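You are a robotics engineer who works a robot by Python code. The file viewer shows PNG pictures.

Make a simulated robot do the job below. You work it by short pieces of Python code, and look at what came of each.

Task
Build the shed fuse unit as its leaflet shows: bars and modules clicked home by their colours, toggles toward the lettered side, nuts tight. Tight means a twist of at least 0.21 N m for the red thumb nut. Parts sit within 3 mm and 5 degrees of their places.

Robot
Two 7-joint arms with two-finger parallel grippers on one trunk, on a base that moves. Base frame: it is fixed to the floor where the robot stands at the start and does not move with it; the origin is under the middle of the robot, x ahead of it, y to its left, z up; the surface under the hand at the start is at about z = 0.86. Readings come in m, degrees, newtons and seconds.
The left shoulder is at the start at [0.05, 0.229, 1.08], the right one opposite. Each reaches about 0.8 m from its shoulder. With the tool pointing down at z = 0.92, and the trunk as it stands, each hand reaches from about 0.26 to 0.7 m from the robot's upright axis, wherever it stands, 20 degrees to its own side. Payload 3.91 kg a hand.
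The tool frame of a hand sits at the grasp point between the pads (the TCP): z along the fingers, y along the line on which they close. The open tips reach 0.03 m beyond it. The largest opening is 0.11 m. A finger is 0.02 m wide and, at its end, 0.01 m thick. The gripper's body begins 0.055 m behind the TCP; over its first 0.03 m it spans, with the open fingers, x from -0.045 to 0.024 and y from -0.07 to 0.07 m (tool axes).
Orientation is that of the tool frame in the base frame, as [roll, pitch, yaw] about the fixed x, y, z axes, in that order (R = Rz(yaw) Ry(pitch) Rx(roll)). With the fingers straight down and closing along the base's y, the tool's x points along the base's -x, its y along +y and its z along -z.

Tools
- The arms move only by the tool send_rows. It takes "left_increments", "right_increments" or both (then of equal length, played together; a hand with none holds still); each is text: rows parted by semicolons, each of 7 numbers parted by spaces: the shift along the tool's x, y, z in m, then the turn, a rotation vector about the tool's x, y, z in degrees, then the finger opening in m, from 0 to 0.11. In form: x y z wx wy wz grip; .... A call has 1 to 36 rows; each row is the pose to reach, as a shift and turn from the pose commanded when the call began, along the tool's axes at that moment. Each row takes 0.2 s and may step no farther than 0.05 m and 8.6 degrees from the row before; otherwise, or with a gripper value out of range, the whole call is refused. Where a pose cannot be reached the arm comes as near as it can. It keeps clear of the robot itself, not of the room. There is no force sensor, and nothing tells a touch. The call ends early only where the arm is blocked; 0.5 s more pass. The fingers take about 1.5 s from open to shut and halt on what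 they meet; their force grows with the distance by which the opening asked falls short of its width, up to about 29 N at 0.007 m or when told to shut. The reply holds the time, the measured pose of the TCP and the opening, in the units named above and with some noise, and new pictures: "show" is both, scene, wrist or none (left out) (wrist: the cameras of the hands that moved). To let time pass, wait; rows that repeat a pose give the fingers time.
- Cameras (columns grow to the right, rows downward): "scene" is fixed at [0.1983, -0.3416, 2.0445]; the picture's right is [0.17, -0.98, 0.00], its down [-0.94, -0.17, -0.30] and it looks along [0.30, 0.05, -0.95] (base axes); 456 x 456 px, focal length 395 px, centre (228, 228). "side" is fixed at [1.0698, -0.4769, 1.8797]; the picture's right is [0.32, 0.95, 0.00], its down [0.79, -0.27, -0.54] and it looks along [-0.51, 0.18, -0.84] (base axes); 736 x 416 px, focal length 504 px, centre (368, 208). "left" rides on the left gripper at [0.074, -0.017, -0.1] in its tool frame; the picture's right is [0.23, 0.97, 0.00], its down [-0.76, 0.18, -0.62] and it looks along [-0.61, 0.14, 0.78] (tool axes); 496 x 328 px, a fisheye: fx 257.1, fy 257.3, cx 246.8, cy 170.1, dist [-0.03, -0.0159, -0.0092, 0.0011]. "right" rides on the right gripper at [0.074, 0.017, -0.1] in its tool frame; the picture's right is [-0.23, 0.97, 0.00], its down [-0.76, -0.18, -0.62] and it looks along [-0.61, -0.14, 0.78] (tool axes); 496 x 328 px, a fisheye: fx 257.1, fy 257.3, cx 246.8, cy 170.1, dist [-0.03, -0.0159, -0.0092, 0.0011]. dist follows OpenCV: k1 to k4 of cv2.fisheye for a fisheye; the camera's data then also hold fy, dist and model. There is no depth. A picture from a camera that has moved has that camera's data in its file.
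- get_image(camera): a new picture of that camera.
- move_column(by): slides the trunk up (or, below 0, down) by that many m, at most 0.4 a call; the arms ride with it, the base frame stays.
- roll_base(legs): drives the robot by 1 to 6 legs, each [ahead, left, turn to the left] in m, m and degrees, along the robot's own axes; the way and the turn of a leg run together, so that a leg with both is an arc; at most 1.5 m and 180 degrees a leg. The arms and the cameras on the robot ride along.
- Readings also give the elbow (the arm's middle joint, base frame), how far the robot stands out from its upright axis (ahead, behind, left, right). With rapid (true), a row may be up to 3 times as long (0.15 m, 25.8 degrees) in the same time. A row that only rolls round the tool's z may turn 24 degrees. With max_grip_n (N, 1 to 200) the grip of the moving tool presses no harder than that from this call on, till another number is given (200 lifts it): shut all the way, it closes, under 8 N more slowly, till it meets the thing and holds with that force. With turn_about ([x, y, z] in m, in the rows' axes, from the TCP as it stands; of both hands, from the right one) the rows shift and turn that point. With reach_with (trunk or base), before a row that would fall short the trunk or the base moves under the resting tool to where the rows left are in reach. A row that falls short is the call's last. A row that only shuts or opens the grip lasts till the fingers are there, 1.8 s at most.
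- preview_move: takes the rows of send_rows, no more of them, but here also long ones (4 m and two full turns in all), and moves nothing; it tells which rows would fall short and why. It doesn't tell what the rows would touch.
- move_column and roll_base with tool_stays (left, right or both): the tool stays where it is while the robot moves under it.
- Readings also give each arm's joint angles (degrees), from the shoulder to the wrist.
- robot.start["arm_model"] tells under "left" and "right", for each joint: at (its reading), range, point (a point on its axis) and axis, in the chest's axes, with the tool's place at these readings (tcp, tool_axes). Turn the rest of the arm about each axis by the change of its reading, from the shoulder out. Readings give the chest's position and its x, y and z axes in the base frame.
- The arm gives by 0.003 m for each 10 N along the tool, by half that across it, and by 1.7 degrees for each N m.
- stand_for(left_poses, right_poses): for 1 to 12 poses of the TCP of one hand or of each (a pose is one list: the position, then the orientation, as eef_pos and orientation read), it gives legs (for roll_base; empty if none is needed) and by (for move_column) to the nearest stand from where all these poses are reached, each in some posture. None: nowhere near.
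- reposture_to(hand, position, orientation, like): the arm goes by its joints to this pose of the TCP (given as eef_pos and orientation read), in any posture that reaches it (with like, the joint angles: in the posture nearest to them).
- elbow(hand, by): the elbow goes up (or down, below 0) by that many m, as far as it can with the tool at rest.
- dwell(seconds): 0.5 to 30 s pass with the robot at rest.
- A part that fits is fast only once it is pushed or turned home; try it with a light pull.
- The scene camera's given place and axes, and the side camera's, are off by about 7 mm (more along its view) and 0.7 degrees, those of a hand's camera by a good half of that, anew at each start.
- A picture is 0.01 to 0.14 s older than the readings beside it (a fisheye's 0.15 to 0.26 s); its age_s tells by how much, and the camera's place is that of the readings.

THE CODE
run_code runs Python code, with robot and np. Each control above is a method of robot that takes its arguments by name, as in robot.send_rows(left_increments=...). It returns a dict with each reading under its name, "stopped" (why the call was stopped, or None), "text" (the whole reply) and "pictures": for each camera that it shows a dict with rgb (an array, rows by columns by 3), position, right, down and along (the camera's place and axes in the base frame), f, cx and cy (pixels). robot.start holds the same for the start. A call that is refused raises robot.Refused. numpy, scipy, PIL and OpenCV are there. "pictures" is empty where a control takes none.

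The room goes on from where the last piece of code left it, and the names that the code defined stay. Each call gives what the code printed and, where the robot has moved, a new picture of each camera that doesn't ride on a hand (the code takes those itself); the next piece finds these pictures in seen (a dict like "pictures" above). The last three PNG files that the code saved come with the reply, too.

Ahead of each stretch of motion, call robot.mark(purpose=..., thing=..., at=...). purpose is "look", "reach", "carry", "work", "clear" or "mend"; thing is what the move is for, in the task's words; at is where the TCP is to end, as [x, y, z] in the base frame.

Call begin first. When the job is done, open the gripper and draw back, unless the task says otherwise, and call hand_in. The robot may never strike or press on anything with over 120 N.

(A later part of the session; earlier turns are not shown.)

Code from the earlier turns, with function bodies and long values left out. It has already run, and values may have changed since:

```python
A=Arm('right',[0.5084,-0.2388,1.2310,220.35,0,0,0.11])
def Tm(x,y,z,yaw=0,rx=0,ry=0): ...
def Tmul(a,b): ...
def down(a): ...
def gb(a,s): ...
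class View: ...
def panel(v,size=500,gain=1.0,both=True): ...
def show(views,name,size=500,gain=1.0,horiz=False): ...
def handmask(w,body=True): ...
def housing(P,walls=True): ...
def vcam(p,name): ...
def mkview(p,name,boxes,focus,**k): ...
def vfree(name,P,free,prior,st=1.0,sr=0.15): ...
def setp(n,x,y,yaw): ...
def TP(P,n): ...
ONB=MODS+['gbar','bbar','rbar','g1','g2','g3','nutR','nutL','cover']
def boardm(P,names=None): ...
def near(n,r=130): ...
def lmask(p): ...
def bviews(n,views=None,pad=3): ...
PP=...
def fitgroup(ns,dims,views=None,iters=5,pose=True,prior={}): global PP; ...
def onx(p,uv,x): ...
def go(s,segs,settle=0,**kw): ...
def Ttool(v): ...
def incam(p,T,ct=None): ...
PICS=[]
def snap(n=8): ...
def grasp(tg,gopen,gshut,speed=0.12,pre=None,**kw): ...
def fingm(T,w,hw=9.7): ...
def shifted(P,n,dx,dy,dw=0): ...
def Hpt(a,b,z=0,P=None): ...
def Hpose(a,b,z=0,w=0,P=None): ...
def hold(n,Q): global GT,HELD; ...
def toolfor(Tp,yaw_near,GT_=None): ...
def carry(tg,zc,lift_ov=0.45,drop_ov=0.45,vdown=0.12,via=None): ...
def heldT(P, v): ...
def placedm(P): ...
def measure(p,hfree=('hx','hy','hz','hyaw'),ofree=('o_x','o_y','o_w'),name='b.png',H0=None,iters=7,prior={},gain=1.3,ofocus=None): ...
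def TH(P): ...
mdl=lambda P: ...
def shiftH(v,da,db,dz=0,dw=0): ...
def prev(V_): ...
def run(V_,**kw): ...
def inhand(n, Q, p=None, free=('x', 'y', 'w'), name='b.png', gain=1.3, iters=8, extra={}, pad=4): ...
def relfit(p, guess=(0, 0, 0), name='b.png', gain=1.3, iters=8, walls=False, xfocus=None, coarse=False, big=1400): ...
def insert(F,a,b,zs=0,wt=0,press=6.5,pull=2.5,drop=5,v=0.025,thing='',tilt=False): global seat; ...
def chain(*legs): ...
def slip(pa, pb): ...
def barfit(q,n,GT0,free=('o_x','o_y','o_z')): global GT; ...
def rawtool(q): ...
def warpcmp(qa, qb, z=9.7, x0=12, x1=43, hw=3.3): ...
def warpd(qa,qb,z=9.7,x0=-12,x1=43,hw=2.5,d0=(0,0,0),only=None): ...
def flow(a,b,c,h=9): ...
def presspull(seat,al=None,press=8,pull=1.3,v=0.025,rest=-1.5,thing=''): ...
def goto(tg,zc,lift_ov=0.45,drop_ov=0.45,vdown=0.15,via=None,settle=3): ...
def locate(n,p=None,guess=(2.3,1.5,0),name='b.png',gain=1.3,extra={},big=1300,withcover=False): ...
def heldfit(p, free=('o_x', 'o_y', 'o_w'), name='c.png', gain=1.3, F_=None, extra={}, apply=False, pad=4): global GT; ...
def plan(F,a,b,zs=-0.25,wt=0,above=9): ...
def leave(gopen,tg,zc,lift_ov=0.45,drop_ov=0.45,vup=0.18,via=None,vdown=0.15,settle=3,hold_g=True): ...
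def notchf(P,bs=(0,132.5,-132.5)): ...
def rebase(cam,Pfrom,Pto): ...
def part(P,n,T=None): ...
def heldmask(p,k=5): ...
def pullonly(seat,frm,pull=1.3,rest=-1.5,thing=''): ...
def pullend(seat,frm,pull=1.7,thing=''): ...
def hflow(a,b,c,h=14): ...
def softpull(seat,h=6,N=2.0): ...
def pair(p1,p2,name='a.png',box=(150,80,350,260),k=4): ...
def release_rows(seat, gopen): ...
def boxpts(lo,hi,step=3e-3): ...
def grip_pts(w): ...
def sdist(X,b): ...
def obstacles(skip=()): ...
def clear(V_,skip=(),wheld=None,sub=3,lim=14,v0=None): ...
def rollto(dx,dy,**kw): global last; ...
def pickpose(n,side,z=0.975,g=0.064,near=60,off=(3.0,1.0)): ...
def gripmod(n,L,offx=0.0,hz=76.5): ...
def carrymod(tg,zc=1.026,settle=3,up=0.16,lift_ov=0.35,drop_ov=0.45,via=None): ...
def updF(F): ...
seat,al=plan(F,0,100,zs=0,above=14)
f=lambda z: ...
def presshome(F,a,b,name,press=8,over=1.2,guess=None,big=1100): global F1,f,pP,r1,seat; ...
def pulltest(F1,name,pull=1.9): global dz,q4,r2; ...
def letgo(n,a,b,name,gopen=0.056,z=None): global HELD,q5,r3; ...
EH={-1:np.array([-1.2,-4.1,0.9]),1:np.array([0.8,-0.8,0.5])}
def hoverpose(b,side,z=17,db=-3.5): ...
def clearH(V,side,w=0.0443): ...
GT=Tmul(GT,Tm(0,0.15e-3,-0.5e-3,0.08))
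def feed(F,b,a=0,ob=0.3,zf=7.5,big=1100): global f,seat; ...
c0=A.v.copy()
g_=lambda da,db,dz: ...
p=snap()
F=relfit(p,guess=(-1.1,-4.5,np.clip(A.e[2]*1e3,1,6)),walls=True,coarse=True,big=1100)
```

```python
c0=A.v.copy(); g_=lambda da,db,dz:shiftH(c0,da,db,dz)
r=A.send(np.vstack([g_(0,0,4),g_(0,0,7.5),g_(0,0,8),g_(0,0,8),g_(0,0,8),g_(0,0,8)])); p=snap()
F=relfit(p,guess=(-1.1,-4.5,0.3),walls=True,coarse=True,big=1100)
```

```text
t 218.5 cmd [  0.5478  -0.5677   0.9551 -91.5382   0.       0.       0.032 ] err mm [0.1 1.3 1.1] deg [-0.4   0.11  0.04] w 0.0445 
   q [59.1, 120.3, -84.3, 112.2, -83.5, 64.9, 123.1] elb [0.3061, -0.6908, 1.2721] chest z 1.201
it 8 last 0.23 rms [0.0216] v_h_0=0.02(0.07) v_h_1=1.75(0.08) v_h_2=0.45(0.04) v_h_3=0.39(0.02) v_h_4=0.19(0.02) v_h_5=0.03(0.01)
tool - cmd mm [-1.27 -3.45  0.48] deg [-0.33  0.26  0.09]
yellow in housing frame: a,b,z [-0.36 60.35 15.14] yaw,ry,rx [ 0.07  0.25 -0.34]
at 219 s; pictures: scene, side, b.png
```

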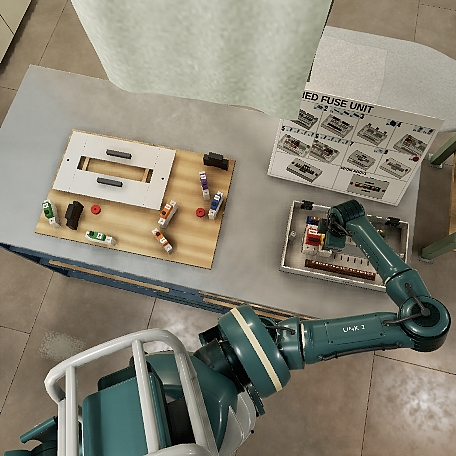

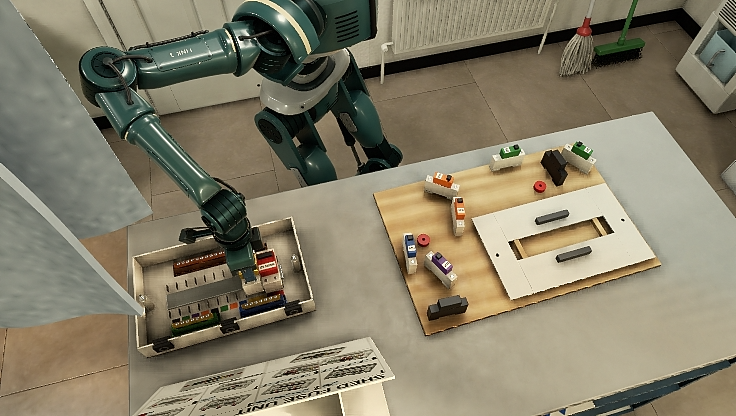

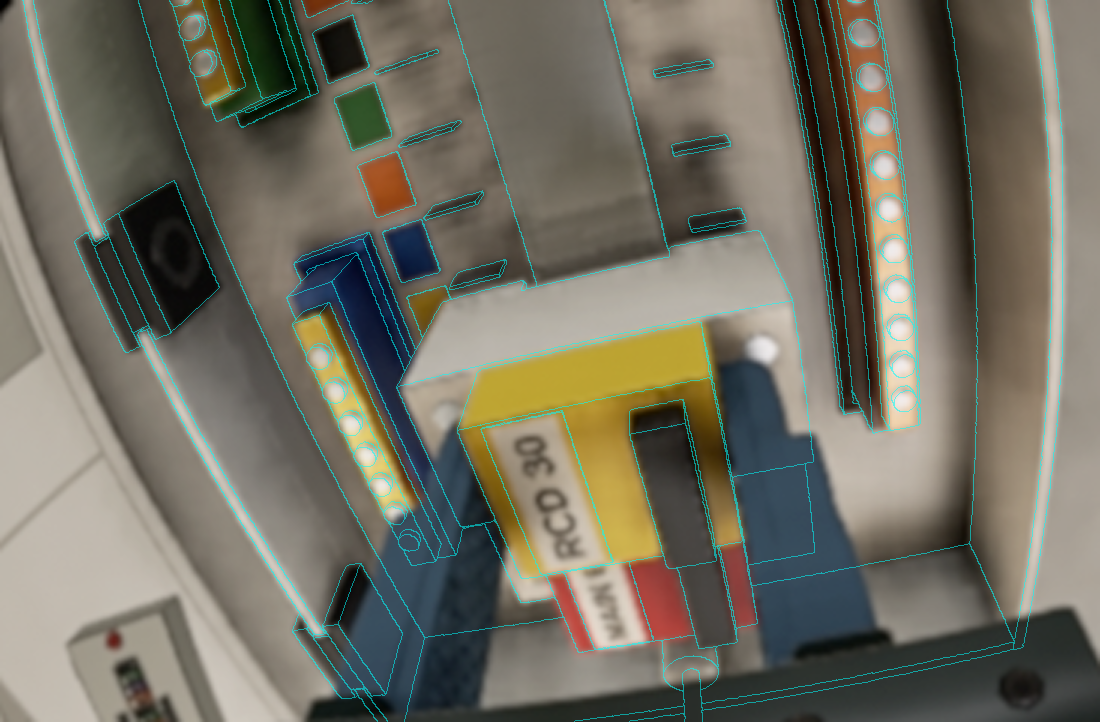

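```python
robot.mark(purpose='carry',thing='yellow module, into its slot',at=list(f(0)[:3]))
def feed2(F,a,b,zf=8.5,big=1100):
    global seat,f
    seat,al=plan(F,a,b,zs=0,above=30); seat[3]=A.v[3] if abs(seat[3]-A.v[3])<0.15 else seat[3]; f=lambda z:shiftH(seat,0,0,z); e=(F['Tt'][1]-A.v[:3])*1e3; z0=F['pos'][2]
    zs_=np.linspace(z0,zf,5)[1:]; zs_[0]=z0-0.8
    r=A.send(np.vstack([f(z) for z in zs_]+[f(zf)]*2)); p=snap()
    caught=A.e[2]>0.003
    return relfit(p,guess=e+np.array([0,0,4.2 if caught else 0.3]),walls=True,big=big,coarse=True)
F=feed2(F,-0.1,60.2)
```

```text
t 219.8 cmd [  0.548   -0.5679   0.9485 -91.5382   0.       0.       0.032 ] err mm [0.4 1.5 0.5] deg [-0.4   0.11  0.04] w 0.0445 
   q [58.8, 119.8, -85.2, 111.8, -83.9, 63.8, 123.2] elb [0.3084, -0.6917, 1.2721] chest z 1.201
it 5 last 0.07 rms [0.0233] v_h_0=-0.61(0.06) v_h_1=0.38(0.06) v_h_2=-0.57(0.04) v_h_3=0.18(0.02) v_h_4=0.16(0.02) v_h_5=-0.06(0.01)
tool - cmd mm [-1.14 -3.86  1.2 ] deg [-0.15  0.13  0.14]
yellow in housing frame: a,b,z [ 0.21 60.05  9.22] yaw,ry,rx [ 0.13  0.13 -0.15]
at 220 s; pictures: scene, side, b.png
```

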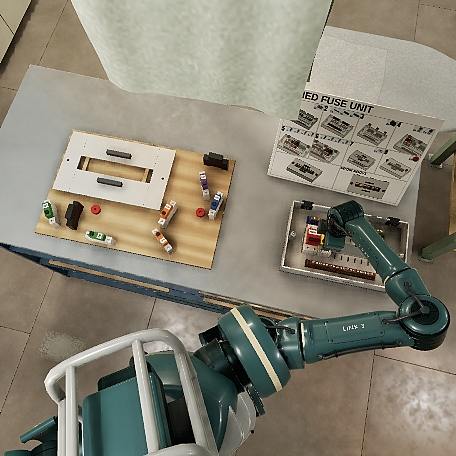

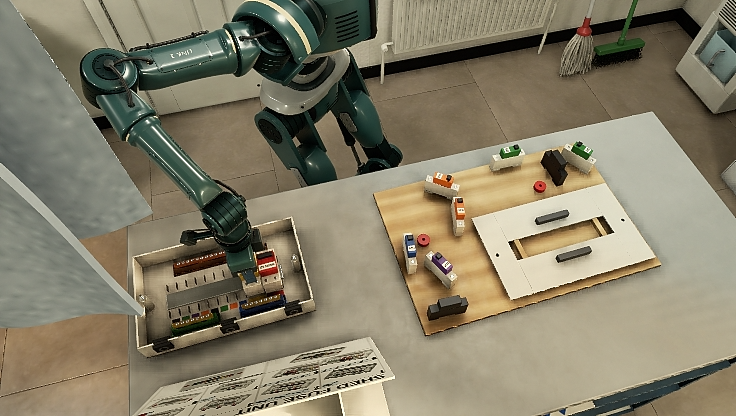

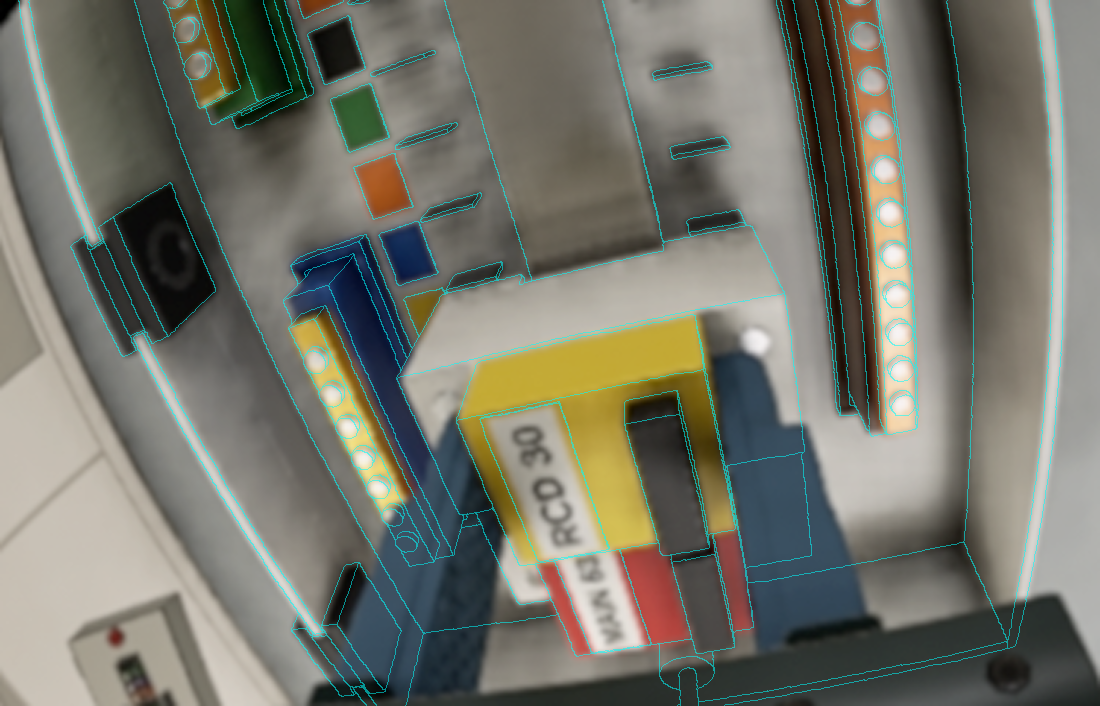

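```python
F1=presshome(F,0,60,'yellow module',press=7,over=1.0)
if F1['pos'][2]<2.3: F2=pulltest(F1,'yellow module',1.7)
```

```text
t 221.5 cmd [  0.5478  -0.5679   0.9323 -91.5382   0.       0.       0.032 ] err mm [0.8 0.8 8.8] deg [-0.01 -0.2   0.04] w 0.0445 
   q [58.4, 119.2, -86.5, 111.2, -84.1, 61.9, 122.9] elb [0.3146, -0.6919, 1.2684] chest z 1.1996
it 7 last 0.05 rms [0.0216] v_h_0=-0.14(0.06) v_h_1=0.65(0.07) v_h_2=-1.74(0.04) v_h_3=0.01(0.02) v_h_4=-0.02(0.02) v_h_5=-0.14(0.02)
tool - cmd mm [-1.14 -4.48  9.95] deg [-0.04 -0.09  0.1 ]
yellow in housing frame: a,b,z [ 0.31 59.54  1.76] yaw,ry,rx [ 0.08 -0.09 -0.04]
it 7 last 0.07 rms [0.0225] v_h_0=-0.11(0.07) v_h_1=-0.09(0.06) v_h_2=-0.05(0.04) v_h_3=-0.03(0.02) v_h_4=0.02(0.02) v_h_5=-0.10(0.02)
tool - cmd mm [-1.08 -4.54 -0.48] deg [ 0.01 -0.05  0.09]
yellow in housing frame: a,b,z [ 0.31 59.54  1.79] yaw,ry,rx [ 0.07 -0.05  0.02]
t 222.6 reading moved [0. 0. 0.] picture moved [0.01 0.01 0.03]
at 223 s; pictures: scene, side, b.png, c.png
```

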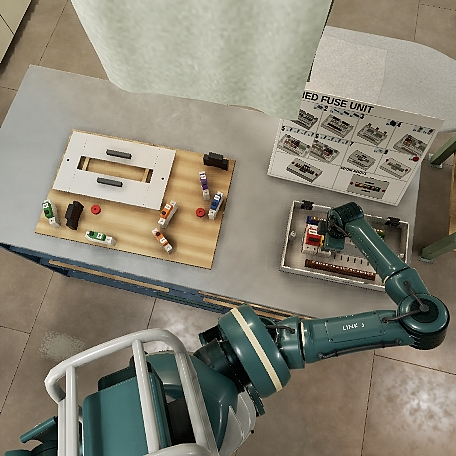

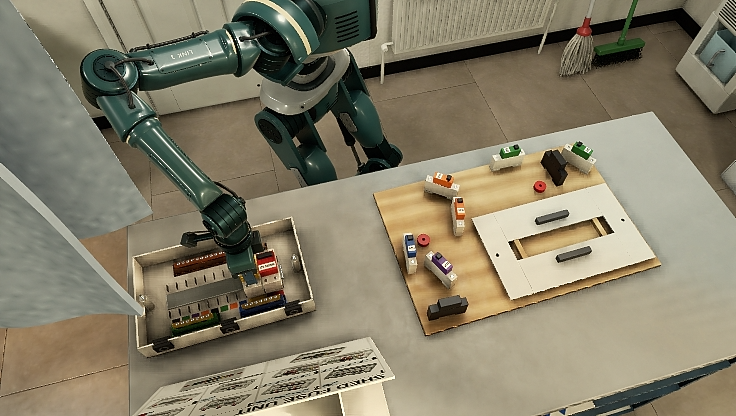

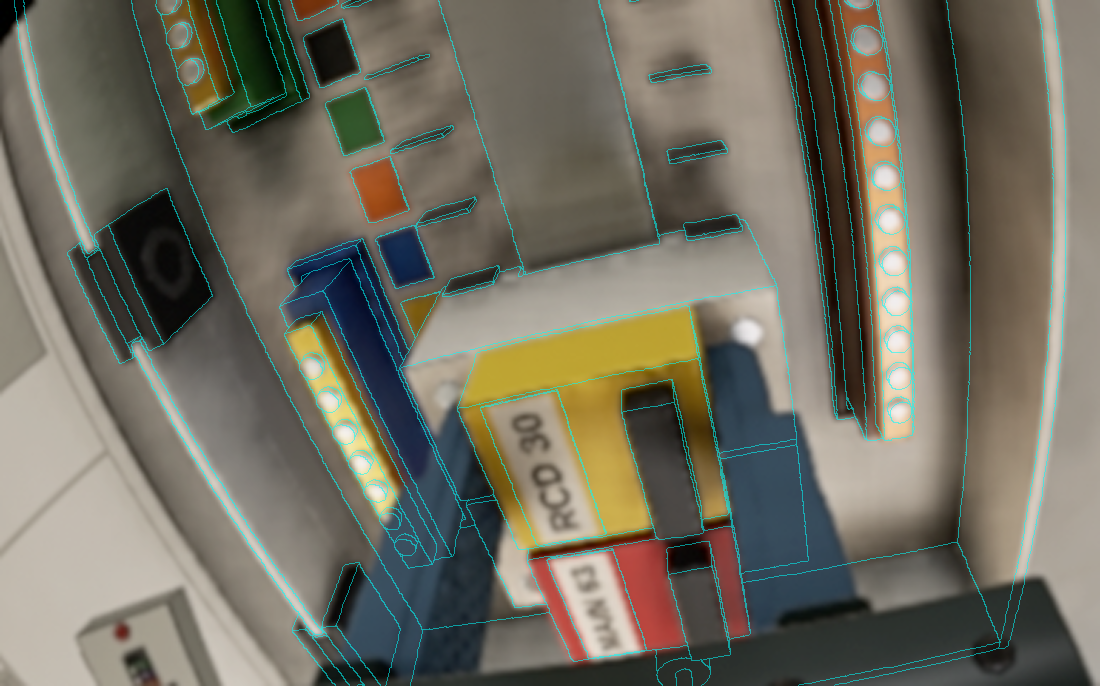

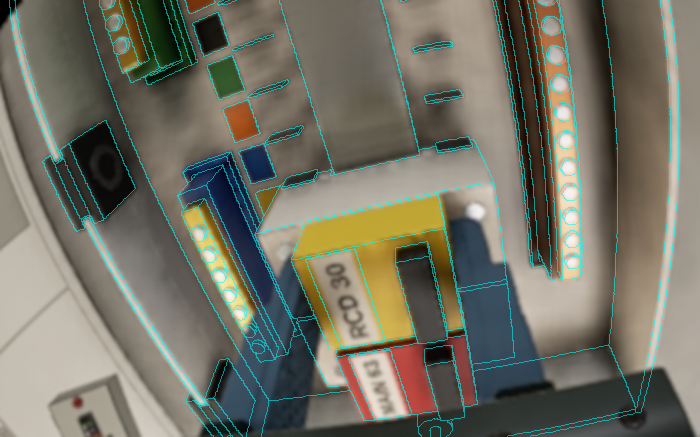

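```python
F3=letgo('yellow',0,60,'yellow module',z=0.7)
tg=pickpose('blue',1); print(tg)
V=goto(tg,0.985,lift_ov=0.3,drop_ov=0.5); prev(V); clear(V)
```

```text
it 8 last 0.11 rms [0.024] v_h_0=-0.05(0.05) v_h_1=1.05(0.05) v_h_2=-0.94(0.03) v_h_3=0.01(0.02) v_h_4=-0.02(0.01) v_h_5=-0.01(0.01)
tool - cmd mm [-0.93 -4.36  1.89] deg [-0.02 -0.02 -0.  ]
t 223.4 w 0.0553 spring-back: reading [ 0.3 -0.8  4.1] picture [0.14 0.19 2.37]
it 6 last 0.17 rms [0.032] o_x=-0.10(0.04) o_y=0.12(0.08) o_z=0.51(0.11) o_w=0.65(0.11)
yellow left at [-0.1  60.12  1.21  0.65]
[ 0.6062 -0.2297  0.975  77.936   0.      0.      0.064 ]
28 rows: every row is in reach
P:yellow/finger 4.3@0.0; P:red/finger 8.4@0.0
at 223 s; pictures: scene, side, b.png
```

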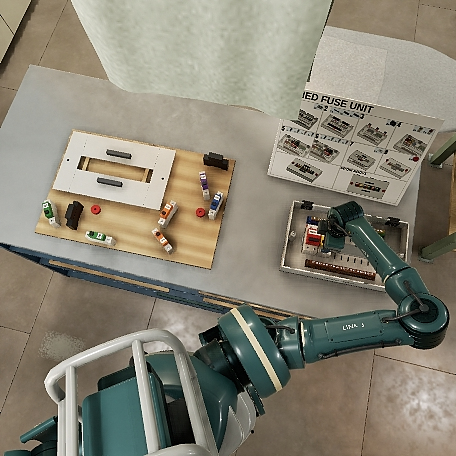

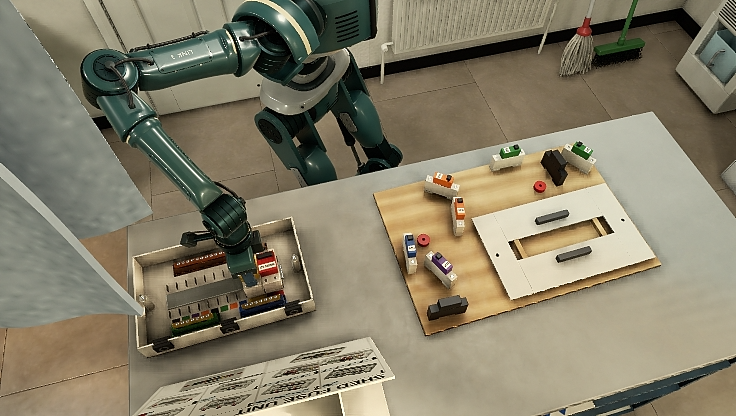

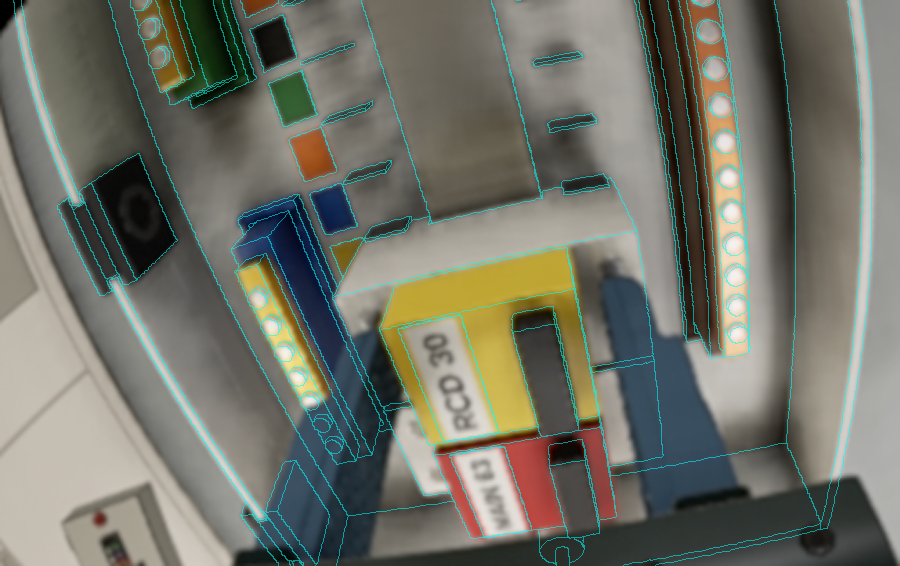

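```python
robot.mark(purpose='reach',thing='blue module',at=[tg[0],tg[1],0.941])
run(V); p=snap(); L=locate('blue',guess=(3,1,0))
```

```text
t 229.1 cmd [ 0.6062 -0.2297  0.975  77.936   0.      0.      0.064 ] err mm [ 1.4 -0.1  1.6] deg [-0.37  0.18  0.06] w 0.0636 
   q [67.4, 62.7, -66.8, 98.2, -99.6, 94.6, -4.5] elb [0.5061, -0.5091, 1.1483] chest z 1.2011
it 6 last 0.02 rms [0.0338] v_h_0=2.01(0.11) v_h_1=-0.42(0.12) v_h_2=1.15(0.09) v_h_3=-0.29(0.04) v_h_4=-0.47(0.03) v_h_5=0.13(0.02)
tool - cmd mm [ 3.47 -0.18 -0.74] deg [-0.14  0.38 -0.39]
it 4 last 0.04 rms [0.035] blue_x=609.08(0.07) blue_y=-228.72(0.05) blue_w=-11.66(0.17)
blue moved from the first estimate [np.float64(-0.09), np.float64(-0.06), np.float64(0.41)] cmd frame [ 606.33 -228.28  864.74] -11.26
at 229 s; pictures: scene, side, b.png
```

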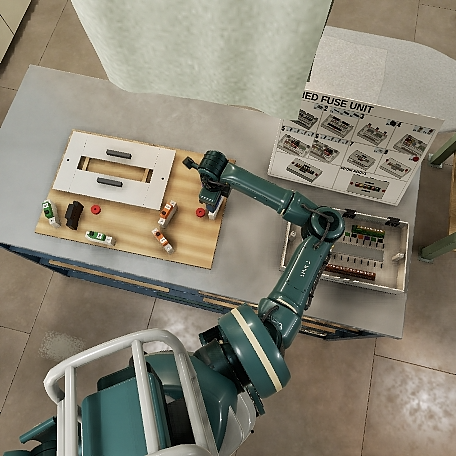

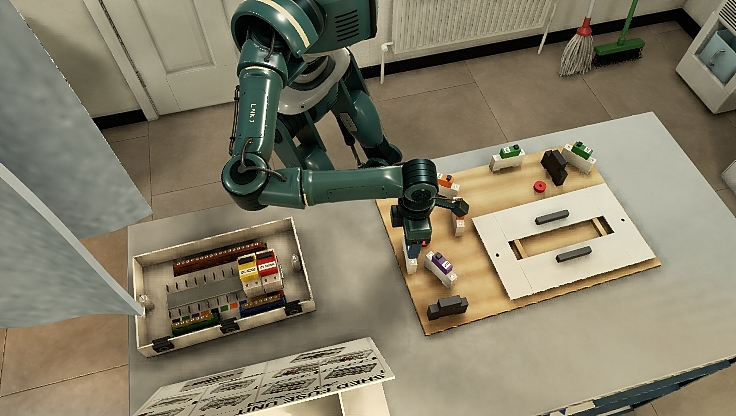

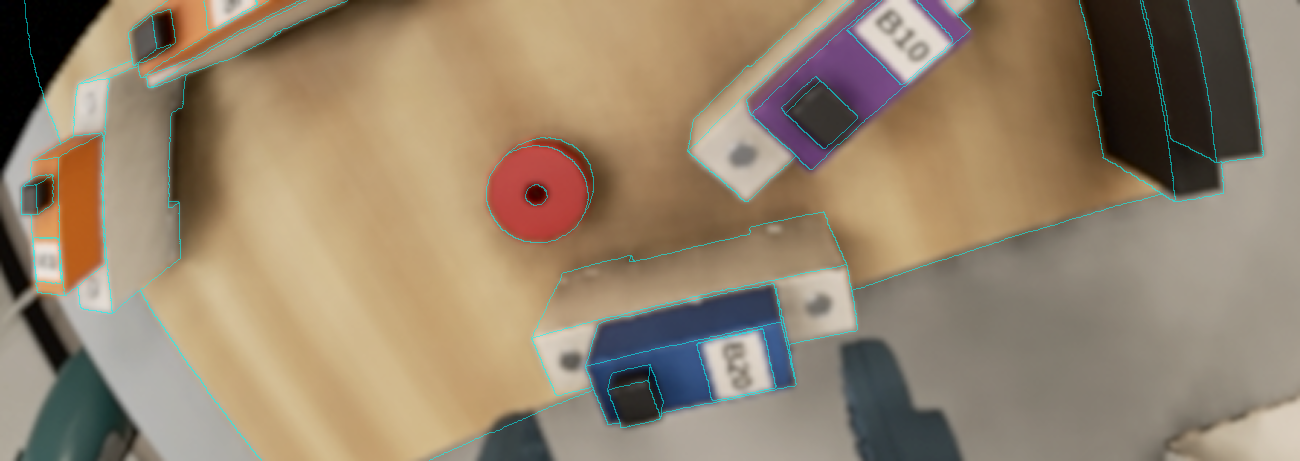

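```python
def gripfit(n,L,gain=1.2,**kw):
    Q=gripmod(n,L,**kw); Qf=inhand(n,Q,free=('x','y','z','w'),gain=gain); hold(n,Qf)
    Q[n+'_z']=A.v[2]*1e3-77.2-PP['bz']; Q=inhand(n,Q,free=('x','y','w'),gain=gain); hold(n,Q); ONB.remove(n); return Q
Q=gripfit('blue',L)
tg=hoverpose(30,1,z=21); V=carrymod(tg,drop_ov=0.28); prev(V); clearH(V,1); print(np.round(V[-10:,:4],4))
```

```text
blue/finger 3.5@1.0
t 230.9 cmd [ 0.6069 -0.2284  0.9412 78.7384  0.      0.      0.032 ] err mm [1.  1.  0.6] deg [-0.25  0.26 -0.14] w 0.0443 
   q [64.0, 61.9, -68.3, 96.8, -101.9, 90.3, -5.5] elb [0.5036, -0.5081, 1.1385] chest z 1.2011
it 8 last 0.07 rms [0.0266] blue_x=606.63(0.10) blue_y=-228.87(0.13) blue_z=0.89(0.21) blue_w=-11.19(0.16)
in hand: origin [-0.52 -0.15 76.35] 
 [[ 0.0012  1.      0.    ]
 [ 1.     -0.0012  0.    ]
 [ 0.      0.     -1.    ]]
it 7 last 0.05 rms [0.0264] blue_x=606.30(0.08) blue_y=-229.36(0.04) blue_w=-11.09(0.16)
in hand: origin [-1.07 -0.37 77.2 ] 
 [[ 0.0029  1.      0.    ]
 [ 1.     -0.0029  0.    ]
 [ 0.      0.     -1.    ]]
19 rows: every row is in reach
board/held 0.0@0.0; P:yellow/finger 4.6@16.0; P:yellow/held 5.5@14.7; H:rib/held 10.4@16.0; P:red/held 11.4@10.0
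[[ 0.5599 -0.5181  1.026  86.0746]
 [ 0.5526 -0.5635  1.026  87.2252]
 [ 0.5476 -0.5945  1.0241 88.0113]
 [ 0.5461 -0.6033  1.011  88.2317]
 [ 0.5461 -0.6033  0.9869 88.2317]
 [ 0.5461 -0.6033  0.968  88.2317]
 [ 0.5461 -0.6033  0.9617 88.2317]
 [ 0.5461 -0.6033  0.9617 88.2317]
 [ 0.5461 -0.6033  0.9617 88.2317]
 [ 0.5461 -0.6033  0.9617 88.2317]]
at 231 s; pictures: scene, side, b.png
```

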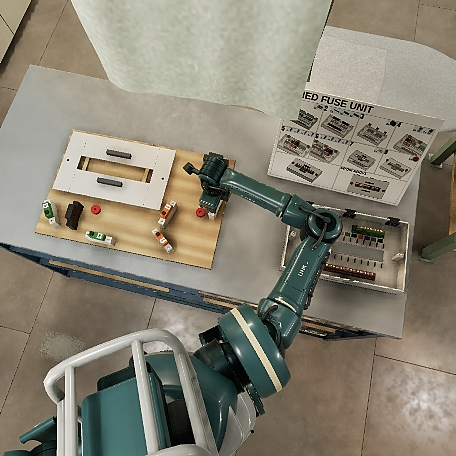

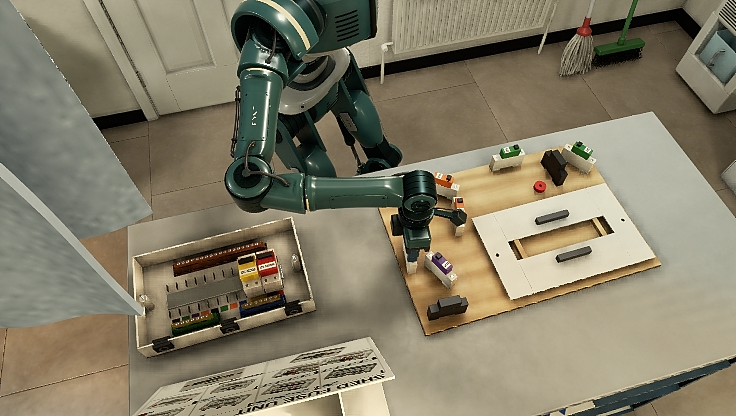

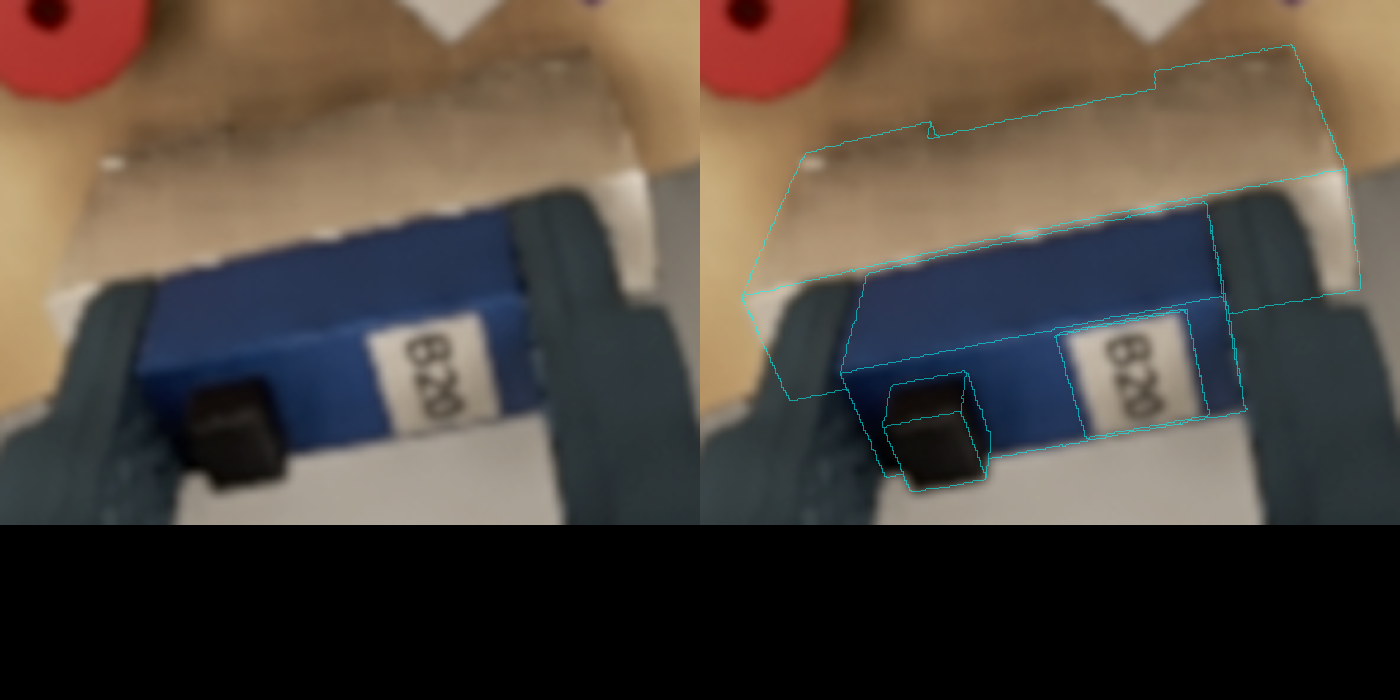

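```python
robot.mark(purpose='carry',thing='blue module, to its slot',at=[tg[0],tg[1]+0.0035,tg[2]-0.02])
run(V); p=snap(); F=relfit(p,guess=EH[1],walls=True,coarse=True); P_=heldfit(p,free=('o_x','o_y','o_w'),gain=1.2)
```

```text
t 234.8 cmd [ 0.5461 -0.6033  0.9617 88.2317  0.      0.      0.032 ] err mm [1.7 1.  0.7] deg [-0.09  0.4  -0.03] w 0.0443 
   q [69.4, 123.0, -90.1, 108.2, -84.5, 70.4, -63.7] elb [0.2851, -0.702, 1.2526] chest z 1.2013
it 6 last 0.06 rms [0.0325] v_h_0=-0.01(0.07) v_h_1=-0.14(0.07) v_h_2=-0.36(0.04) v_h_3=-0.10(0.02) v_h_4=-0.04(0.02) v_h_5=-0.15(0.02)
tool - cmd mm [ 0.76 -0.62  0.84] deg [-0.06  0.15  0.09]
blue in housing frame: a,b,z [-0.24 26.59 21.35] yaw,ry,rx [ 0.09  0.14 -0.06]
it 3 last 0.01 rms [0.0359] o_x=-0.06(0.07) o_y=-0.05(0.07) o_w=-0.10(0.24)
refit: in tool [-1.12 -0.43 77.2 ] in housing [-0.3  26.54 21.35] [-0.    0.14 -0.06]
at 235 s; pictures: scene, side, b.png, c.png
```

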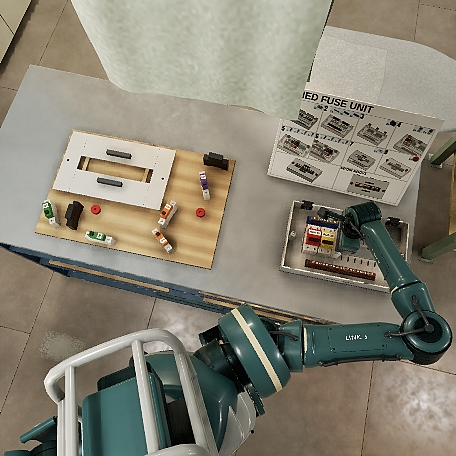

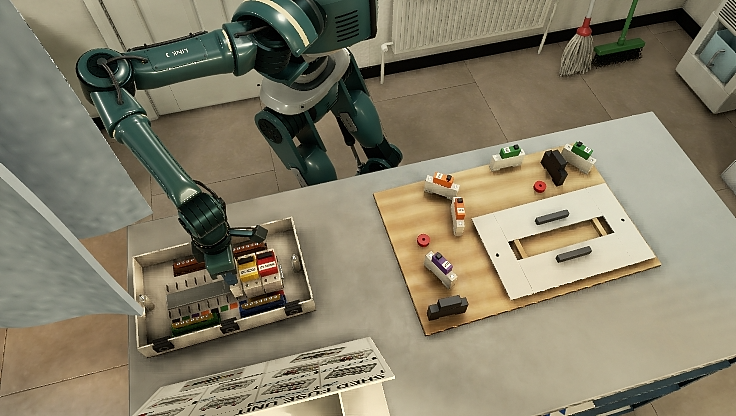

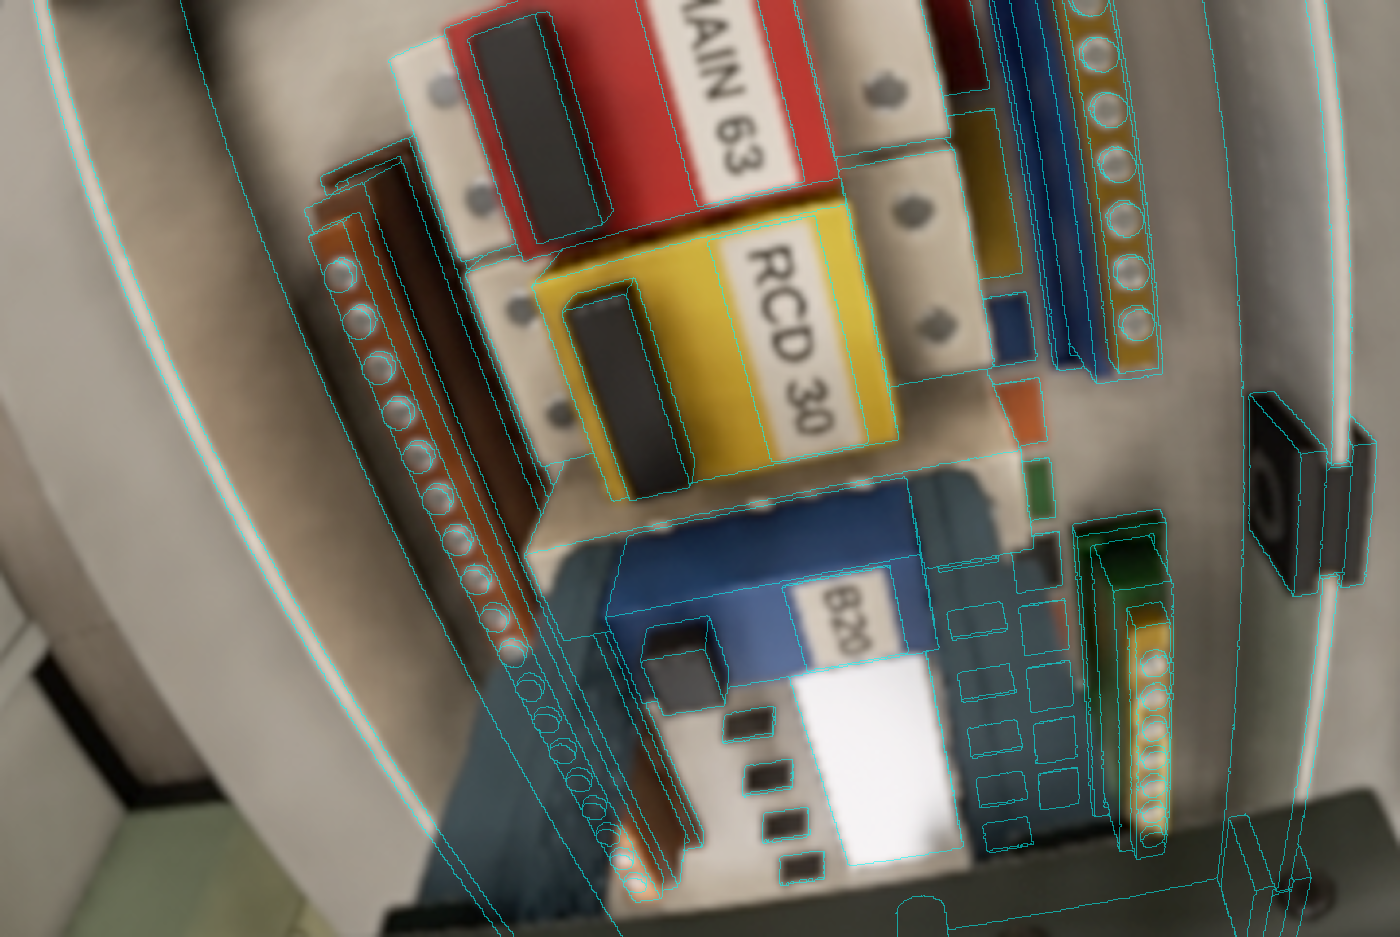

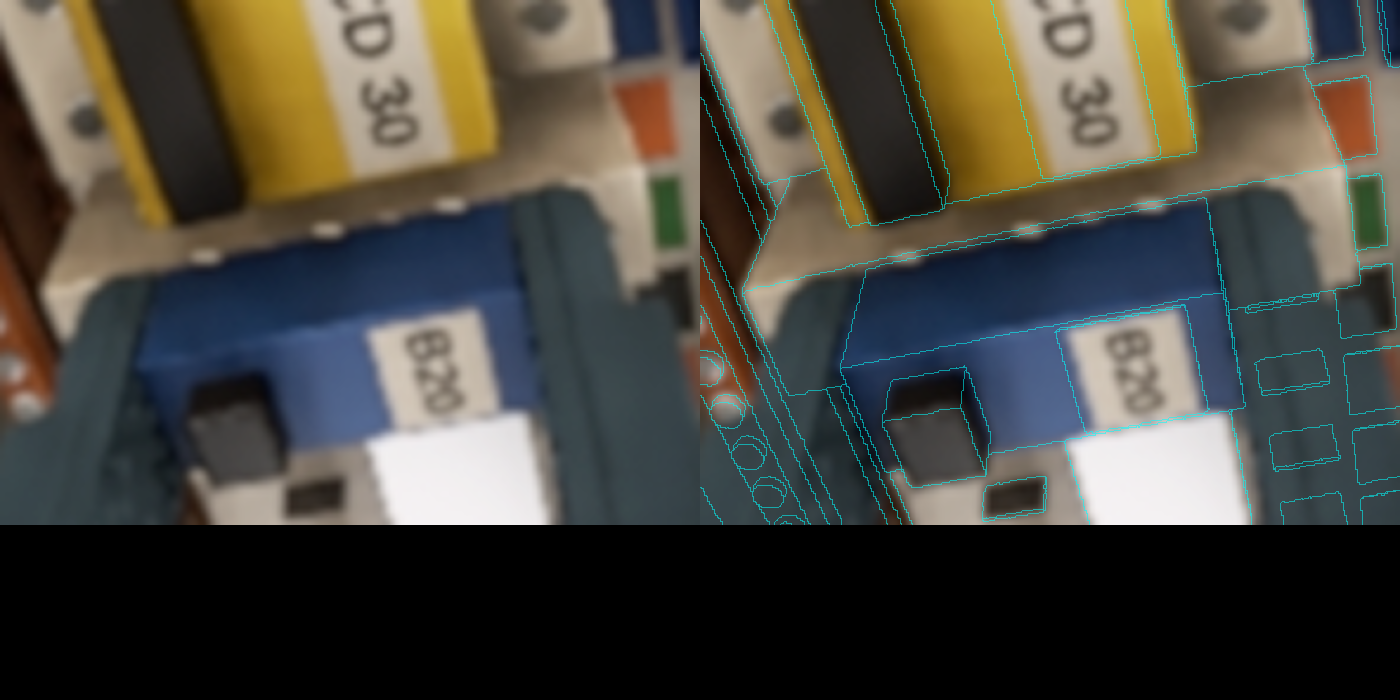

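```python
def align(F,b,a=0,z=15.0,big=1100):
    global seat,f
    seat,al=plan(F,a,b,zs=0,above=z+2.5); f=lambda z:shiftH(seat,0,0,z); e=(F['Tt'][1]-A.v[:3])*1e3
    V=np.vstack([A.v+(al-A.v)*k for k in(0.3,0.75,1)]+[f(z+1),f(z),f(z),f(z),f(z)]); r=A.send(V,quiet=True); p=snap(); print('t',r['time'],'err',np.round(A.e*1e3,1))
    return relfit(p,guess=e,walls=True,big=big)
F=align(F,30)
```

```text
t 236.5 err [2.1 0.5 2.4]
it 8 last 0.04 rms [0.0321] v_h_0=-0.18(0.07) v_h_1=-0.05(0.06) v_h_2=0.06(0.04) v_h_3=-0.12(0.02) v_h_4=-0.16(0.02) v_h_5=-0.29(0.02)
tool - cmd mm [ 0.21 -0.69  0.96] deg [-0.03  0.32  0.13]
blue in housing frame: a,b,z [-0.77 29.95 15.12] yaw,ry,rx [ 0.03  0.32 -0.04]
at 237 s; pictures: scene, side, b.png
```

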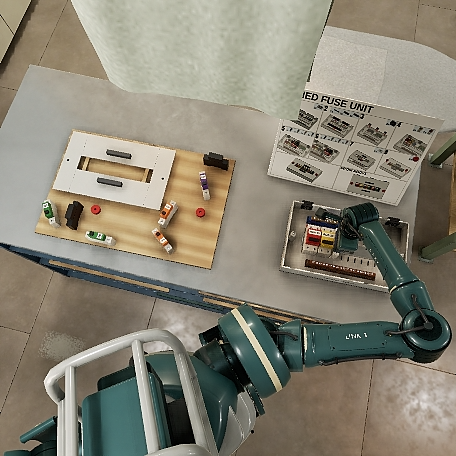

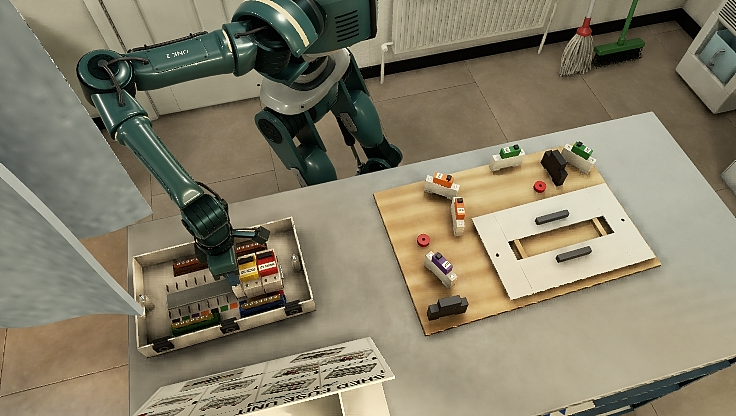

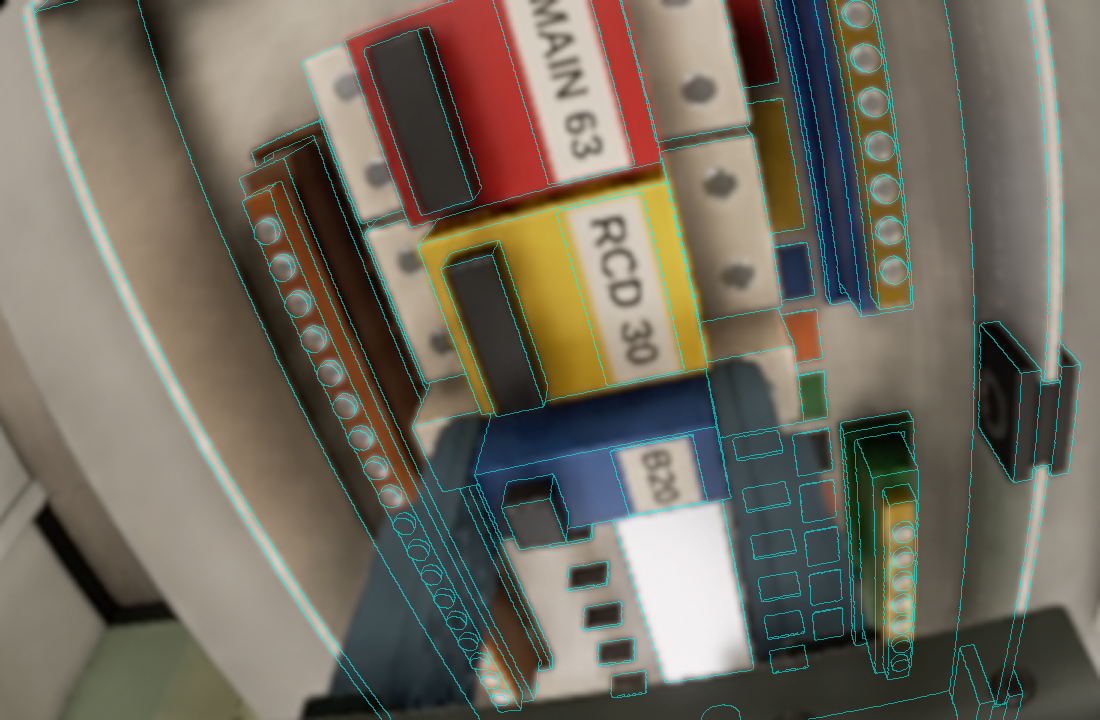

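```python
F=feed2(F,0.1,30)
```

```text
t 237.8 cmd [ 0.5474 -0.5998  0.9487 88.1373  0.      0.      0.032 ] err mm [ 0.6 -0.3  1.6] deg [-0.09  0.4   0.06] w 0.0443 
   q [68.9, 121.7, -91.9, 107.9, -85.3, 68.2, -62.8] elb [0.2892, -0.7012, 1.2506] chest z 1.2013
it 5 last 0.08 rms [0.033] v_h_0=0.58(0.06) v_h_1=-0.42(0.06) v_h_2=-0.43(0.04) v_h_3=-0.15(0.02) v_h_4=-0.04(0.02) v_h_5=-0.25(0.02)
tool - cmd mm [ 0.79 -0.5   1.55] deg [-0.09  0.22  0.17]
blue in housing frame: a,b,z [ 0.83 30.12  9.09] yaw,ry,rx [ 0.08  0.21 -0.1 ]
at 238 s; pictures: scene, side, b.png
```

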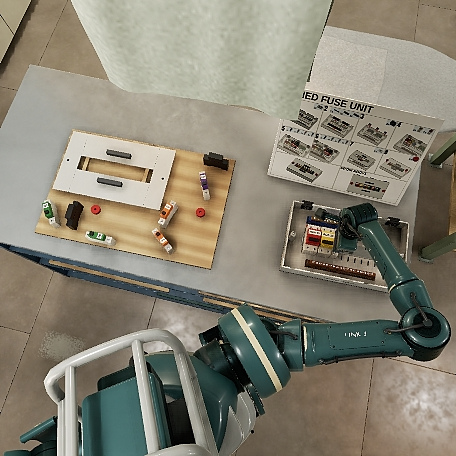

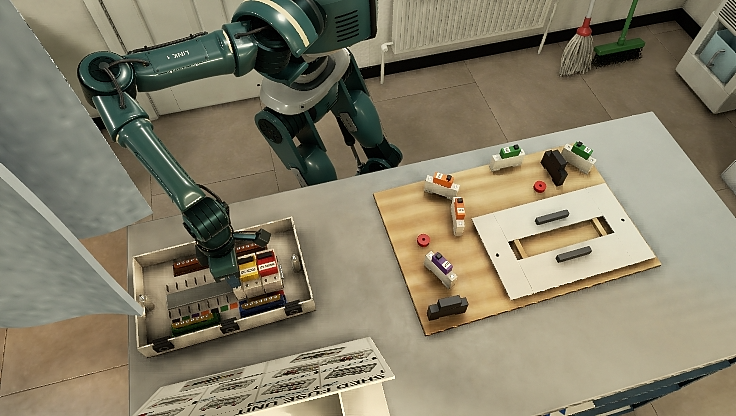

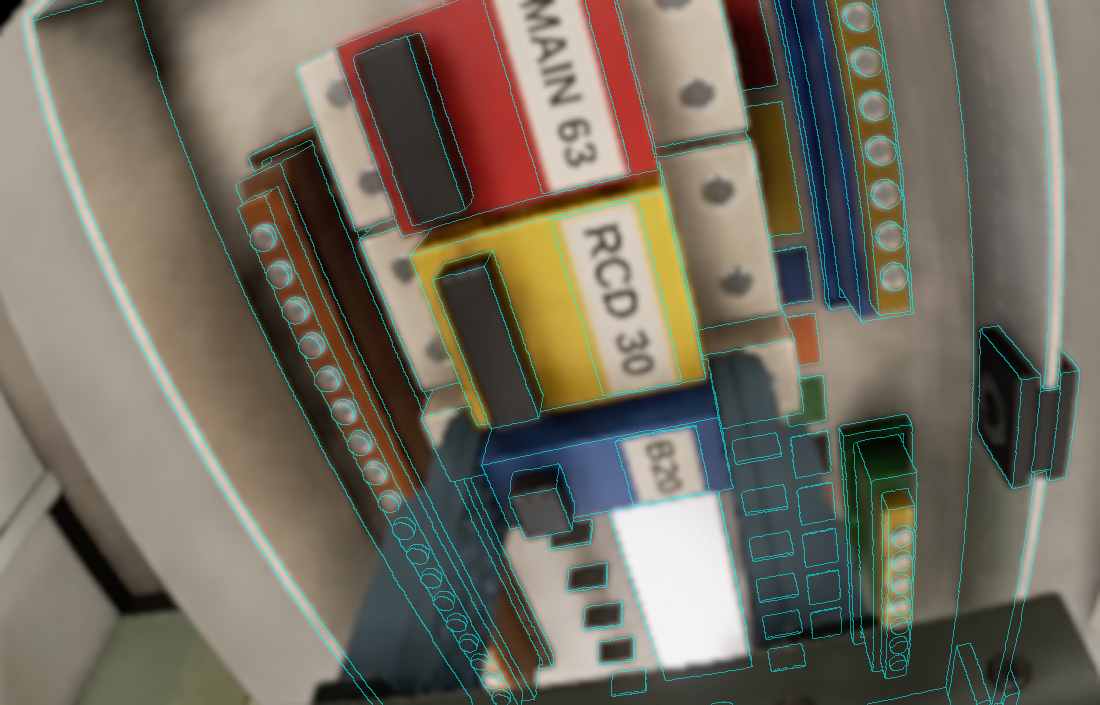

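```python
F1=presshome(F,0.1,30,'blue module',press=7,over=0.65)
if F1['pos'][2]<2.0: F2=pulltest(F1,'blue module',1.6)
```

```text
t 239.5 cmd [ 0.5469 -0.5999  0.9326 88.1373  0.      0.      0.032 ] err mm [0.9 0.4 9.2] deg [-0.29  0.21  0.06] w 0.0443 
   q [68.5, 121.1, -93.4, 107.6, -85.8, 66.3, -62.6] elb [0.2931, -0.6998, 1.2513] chest z 1.2005
it 8 last 0.28 rms [0.0331] v_h_0=-0.45(0.05) v_h_1=-0.03(0.05) v_h_2=-0.51(0.03) v_h_3=-0.25(0.02) v_h_4=0.07(0.02) v_h_5=-0.12(0.01)
tool - cmd mm [ 0.5  -0.53  9.3 ] deg [-0.24  0.09  0.15]
blue in housing frame: a,b,z [ 0.25 29.78  0.75] yaw,ry,rx [ 0.05  0.08 -0.24]
it 8 last 0.07 rms [0.0331] v_h_0=-0.51(0.06) v_h_1=-0.40(0.05) v_h_2=0.02(0.03) v_h_3=-0.21(0.02) v_h_4=0.16(0.02) v_h_5=-0.08(0.02)
tool - cmd mm [ 0.34 -0.56 -0.02] deg [-0.22 -0.01  0.17]
blue in housing frame: a,b,z [ 0.22 29.76  0.78] yaw,ry,rx [ 0.07 -0.02 -0.22]
t 240.6 reading moved [0. 0. 0.] picture moved [-0.03 -0.01  0.03]
at 241 s; pictures: scene, side, b.png, c.png
```

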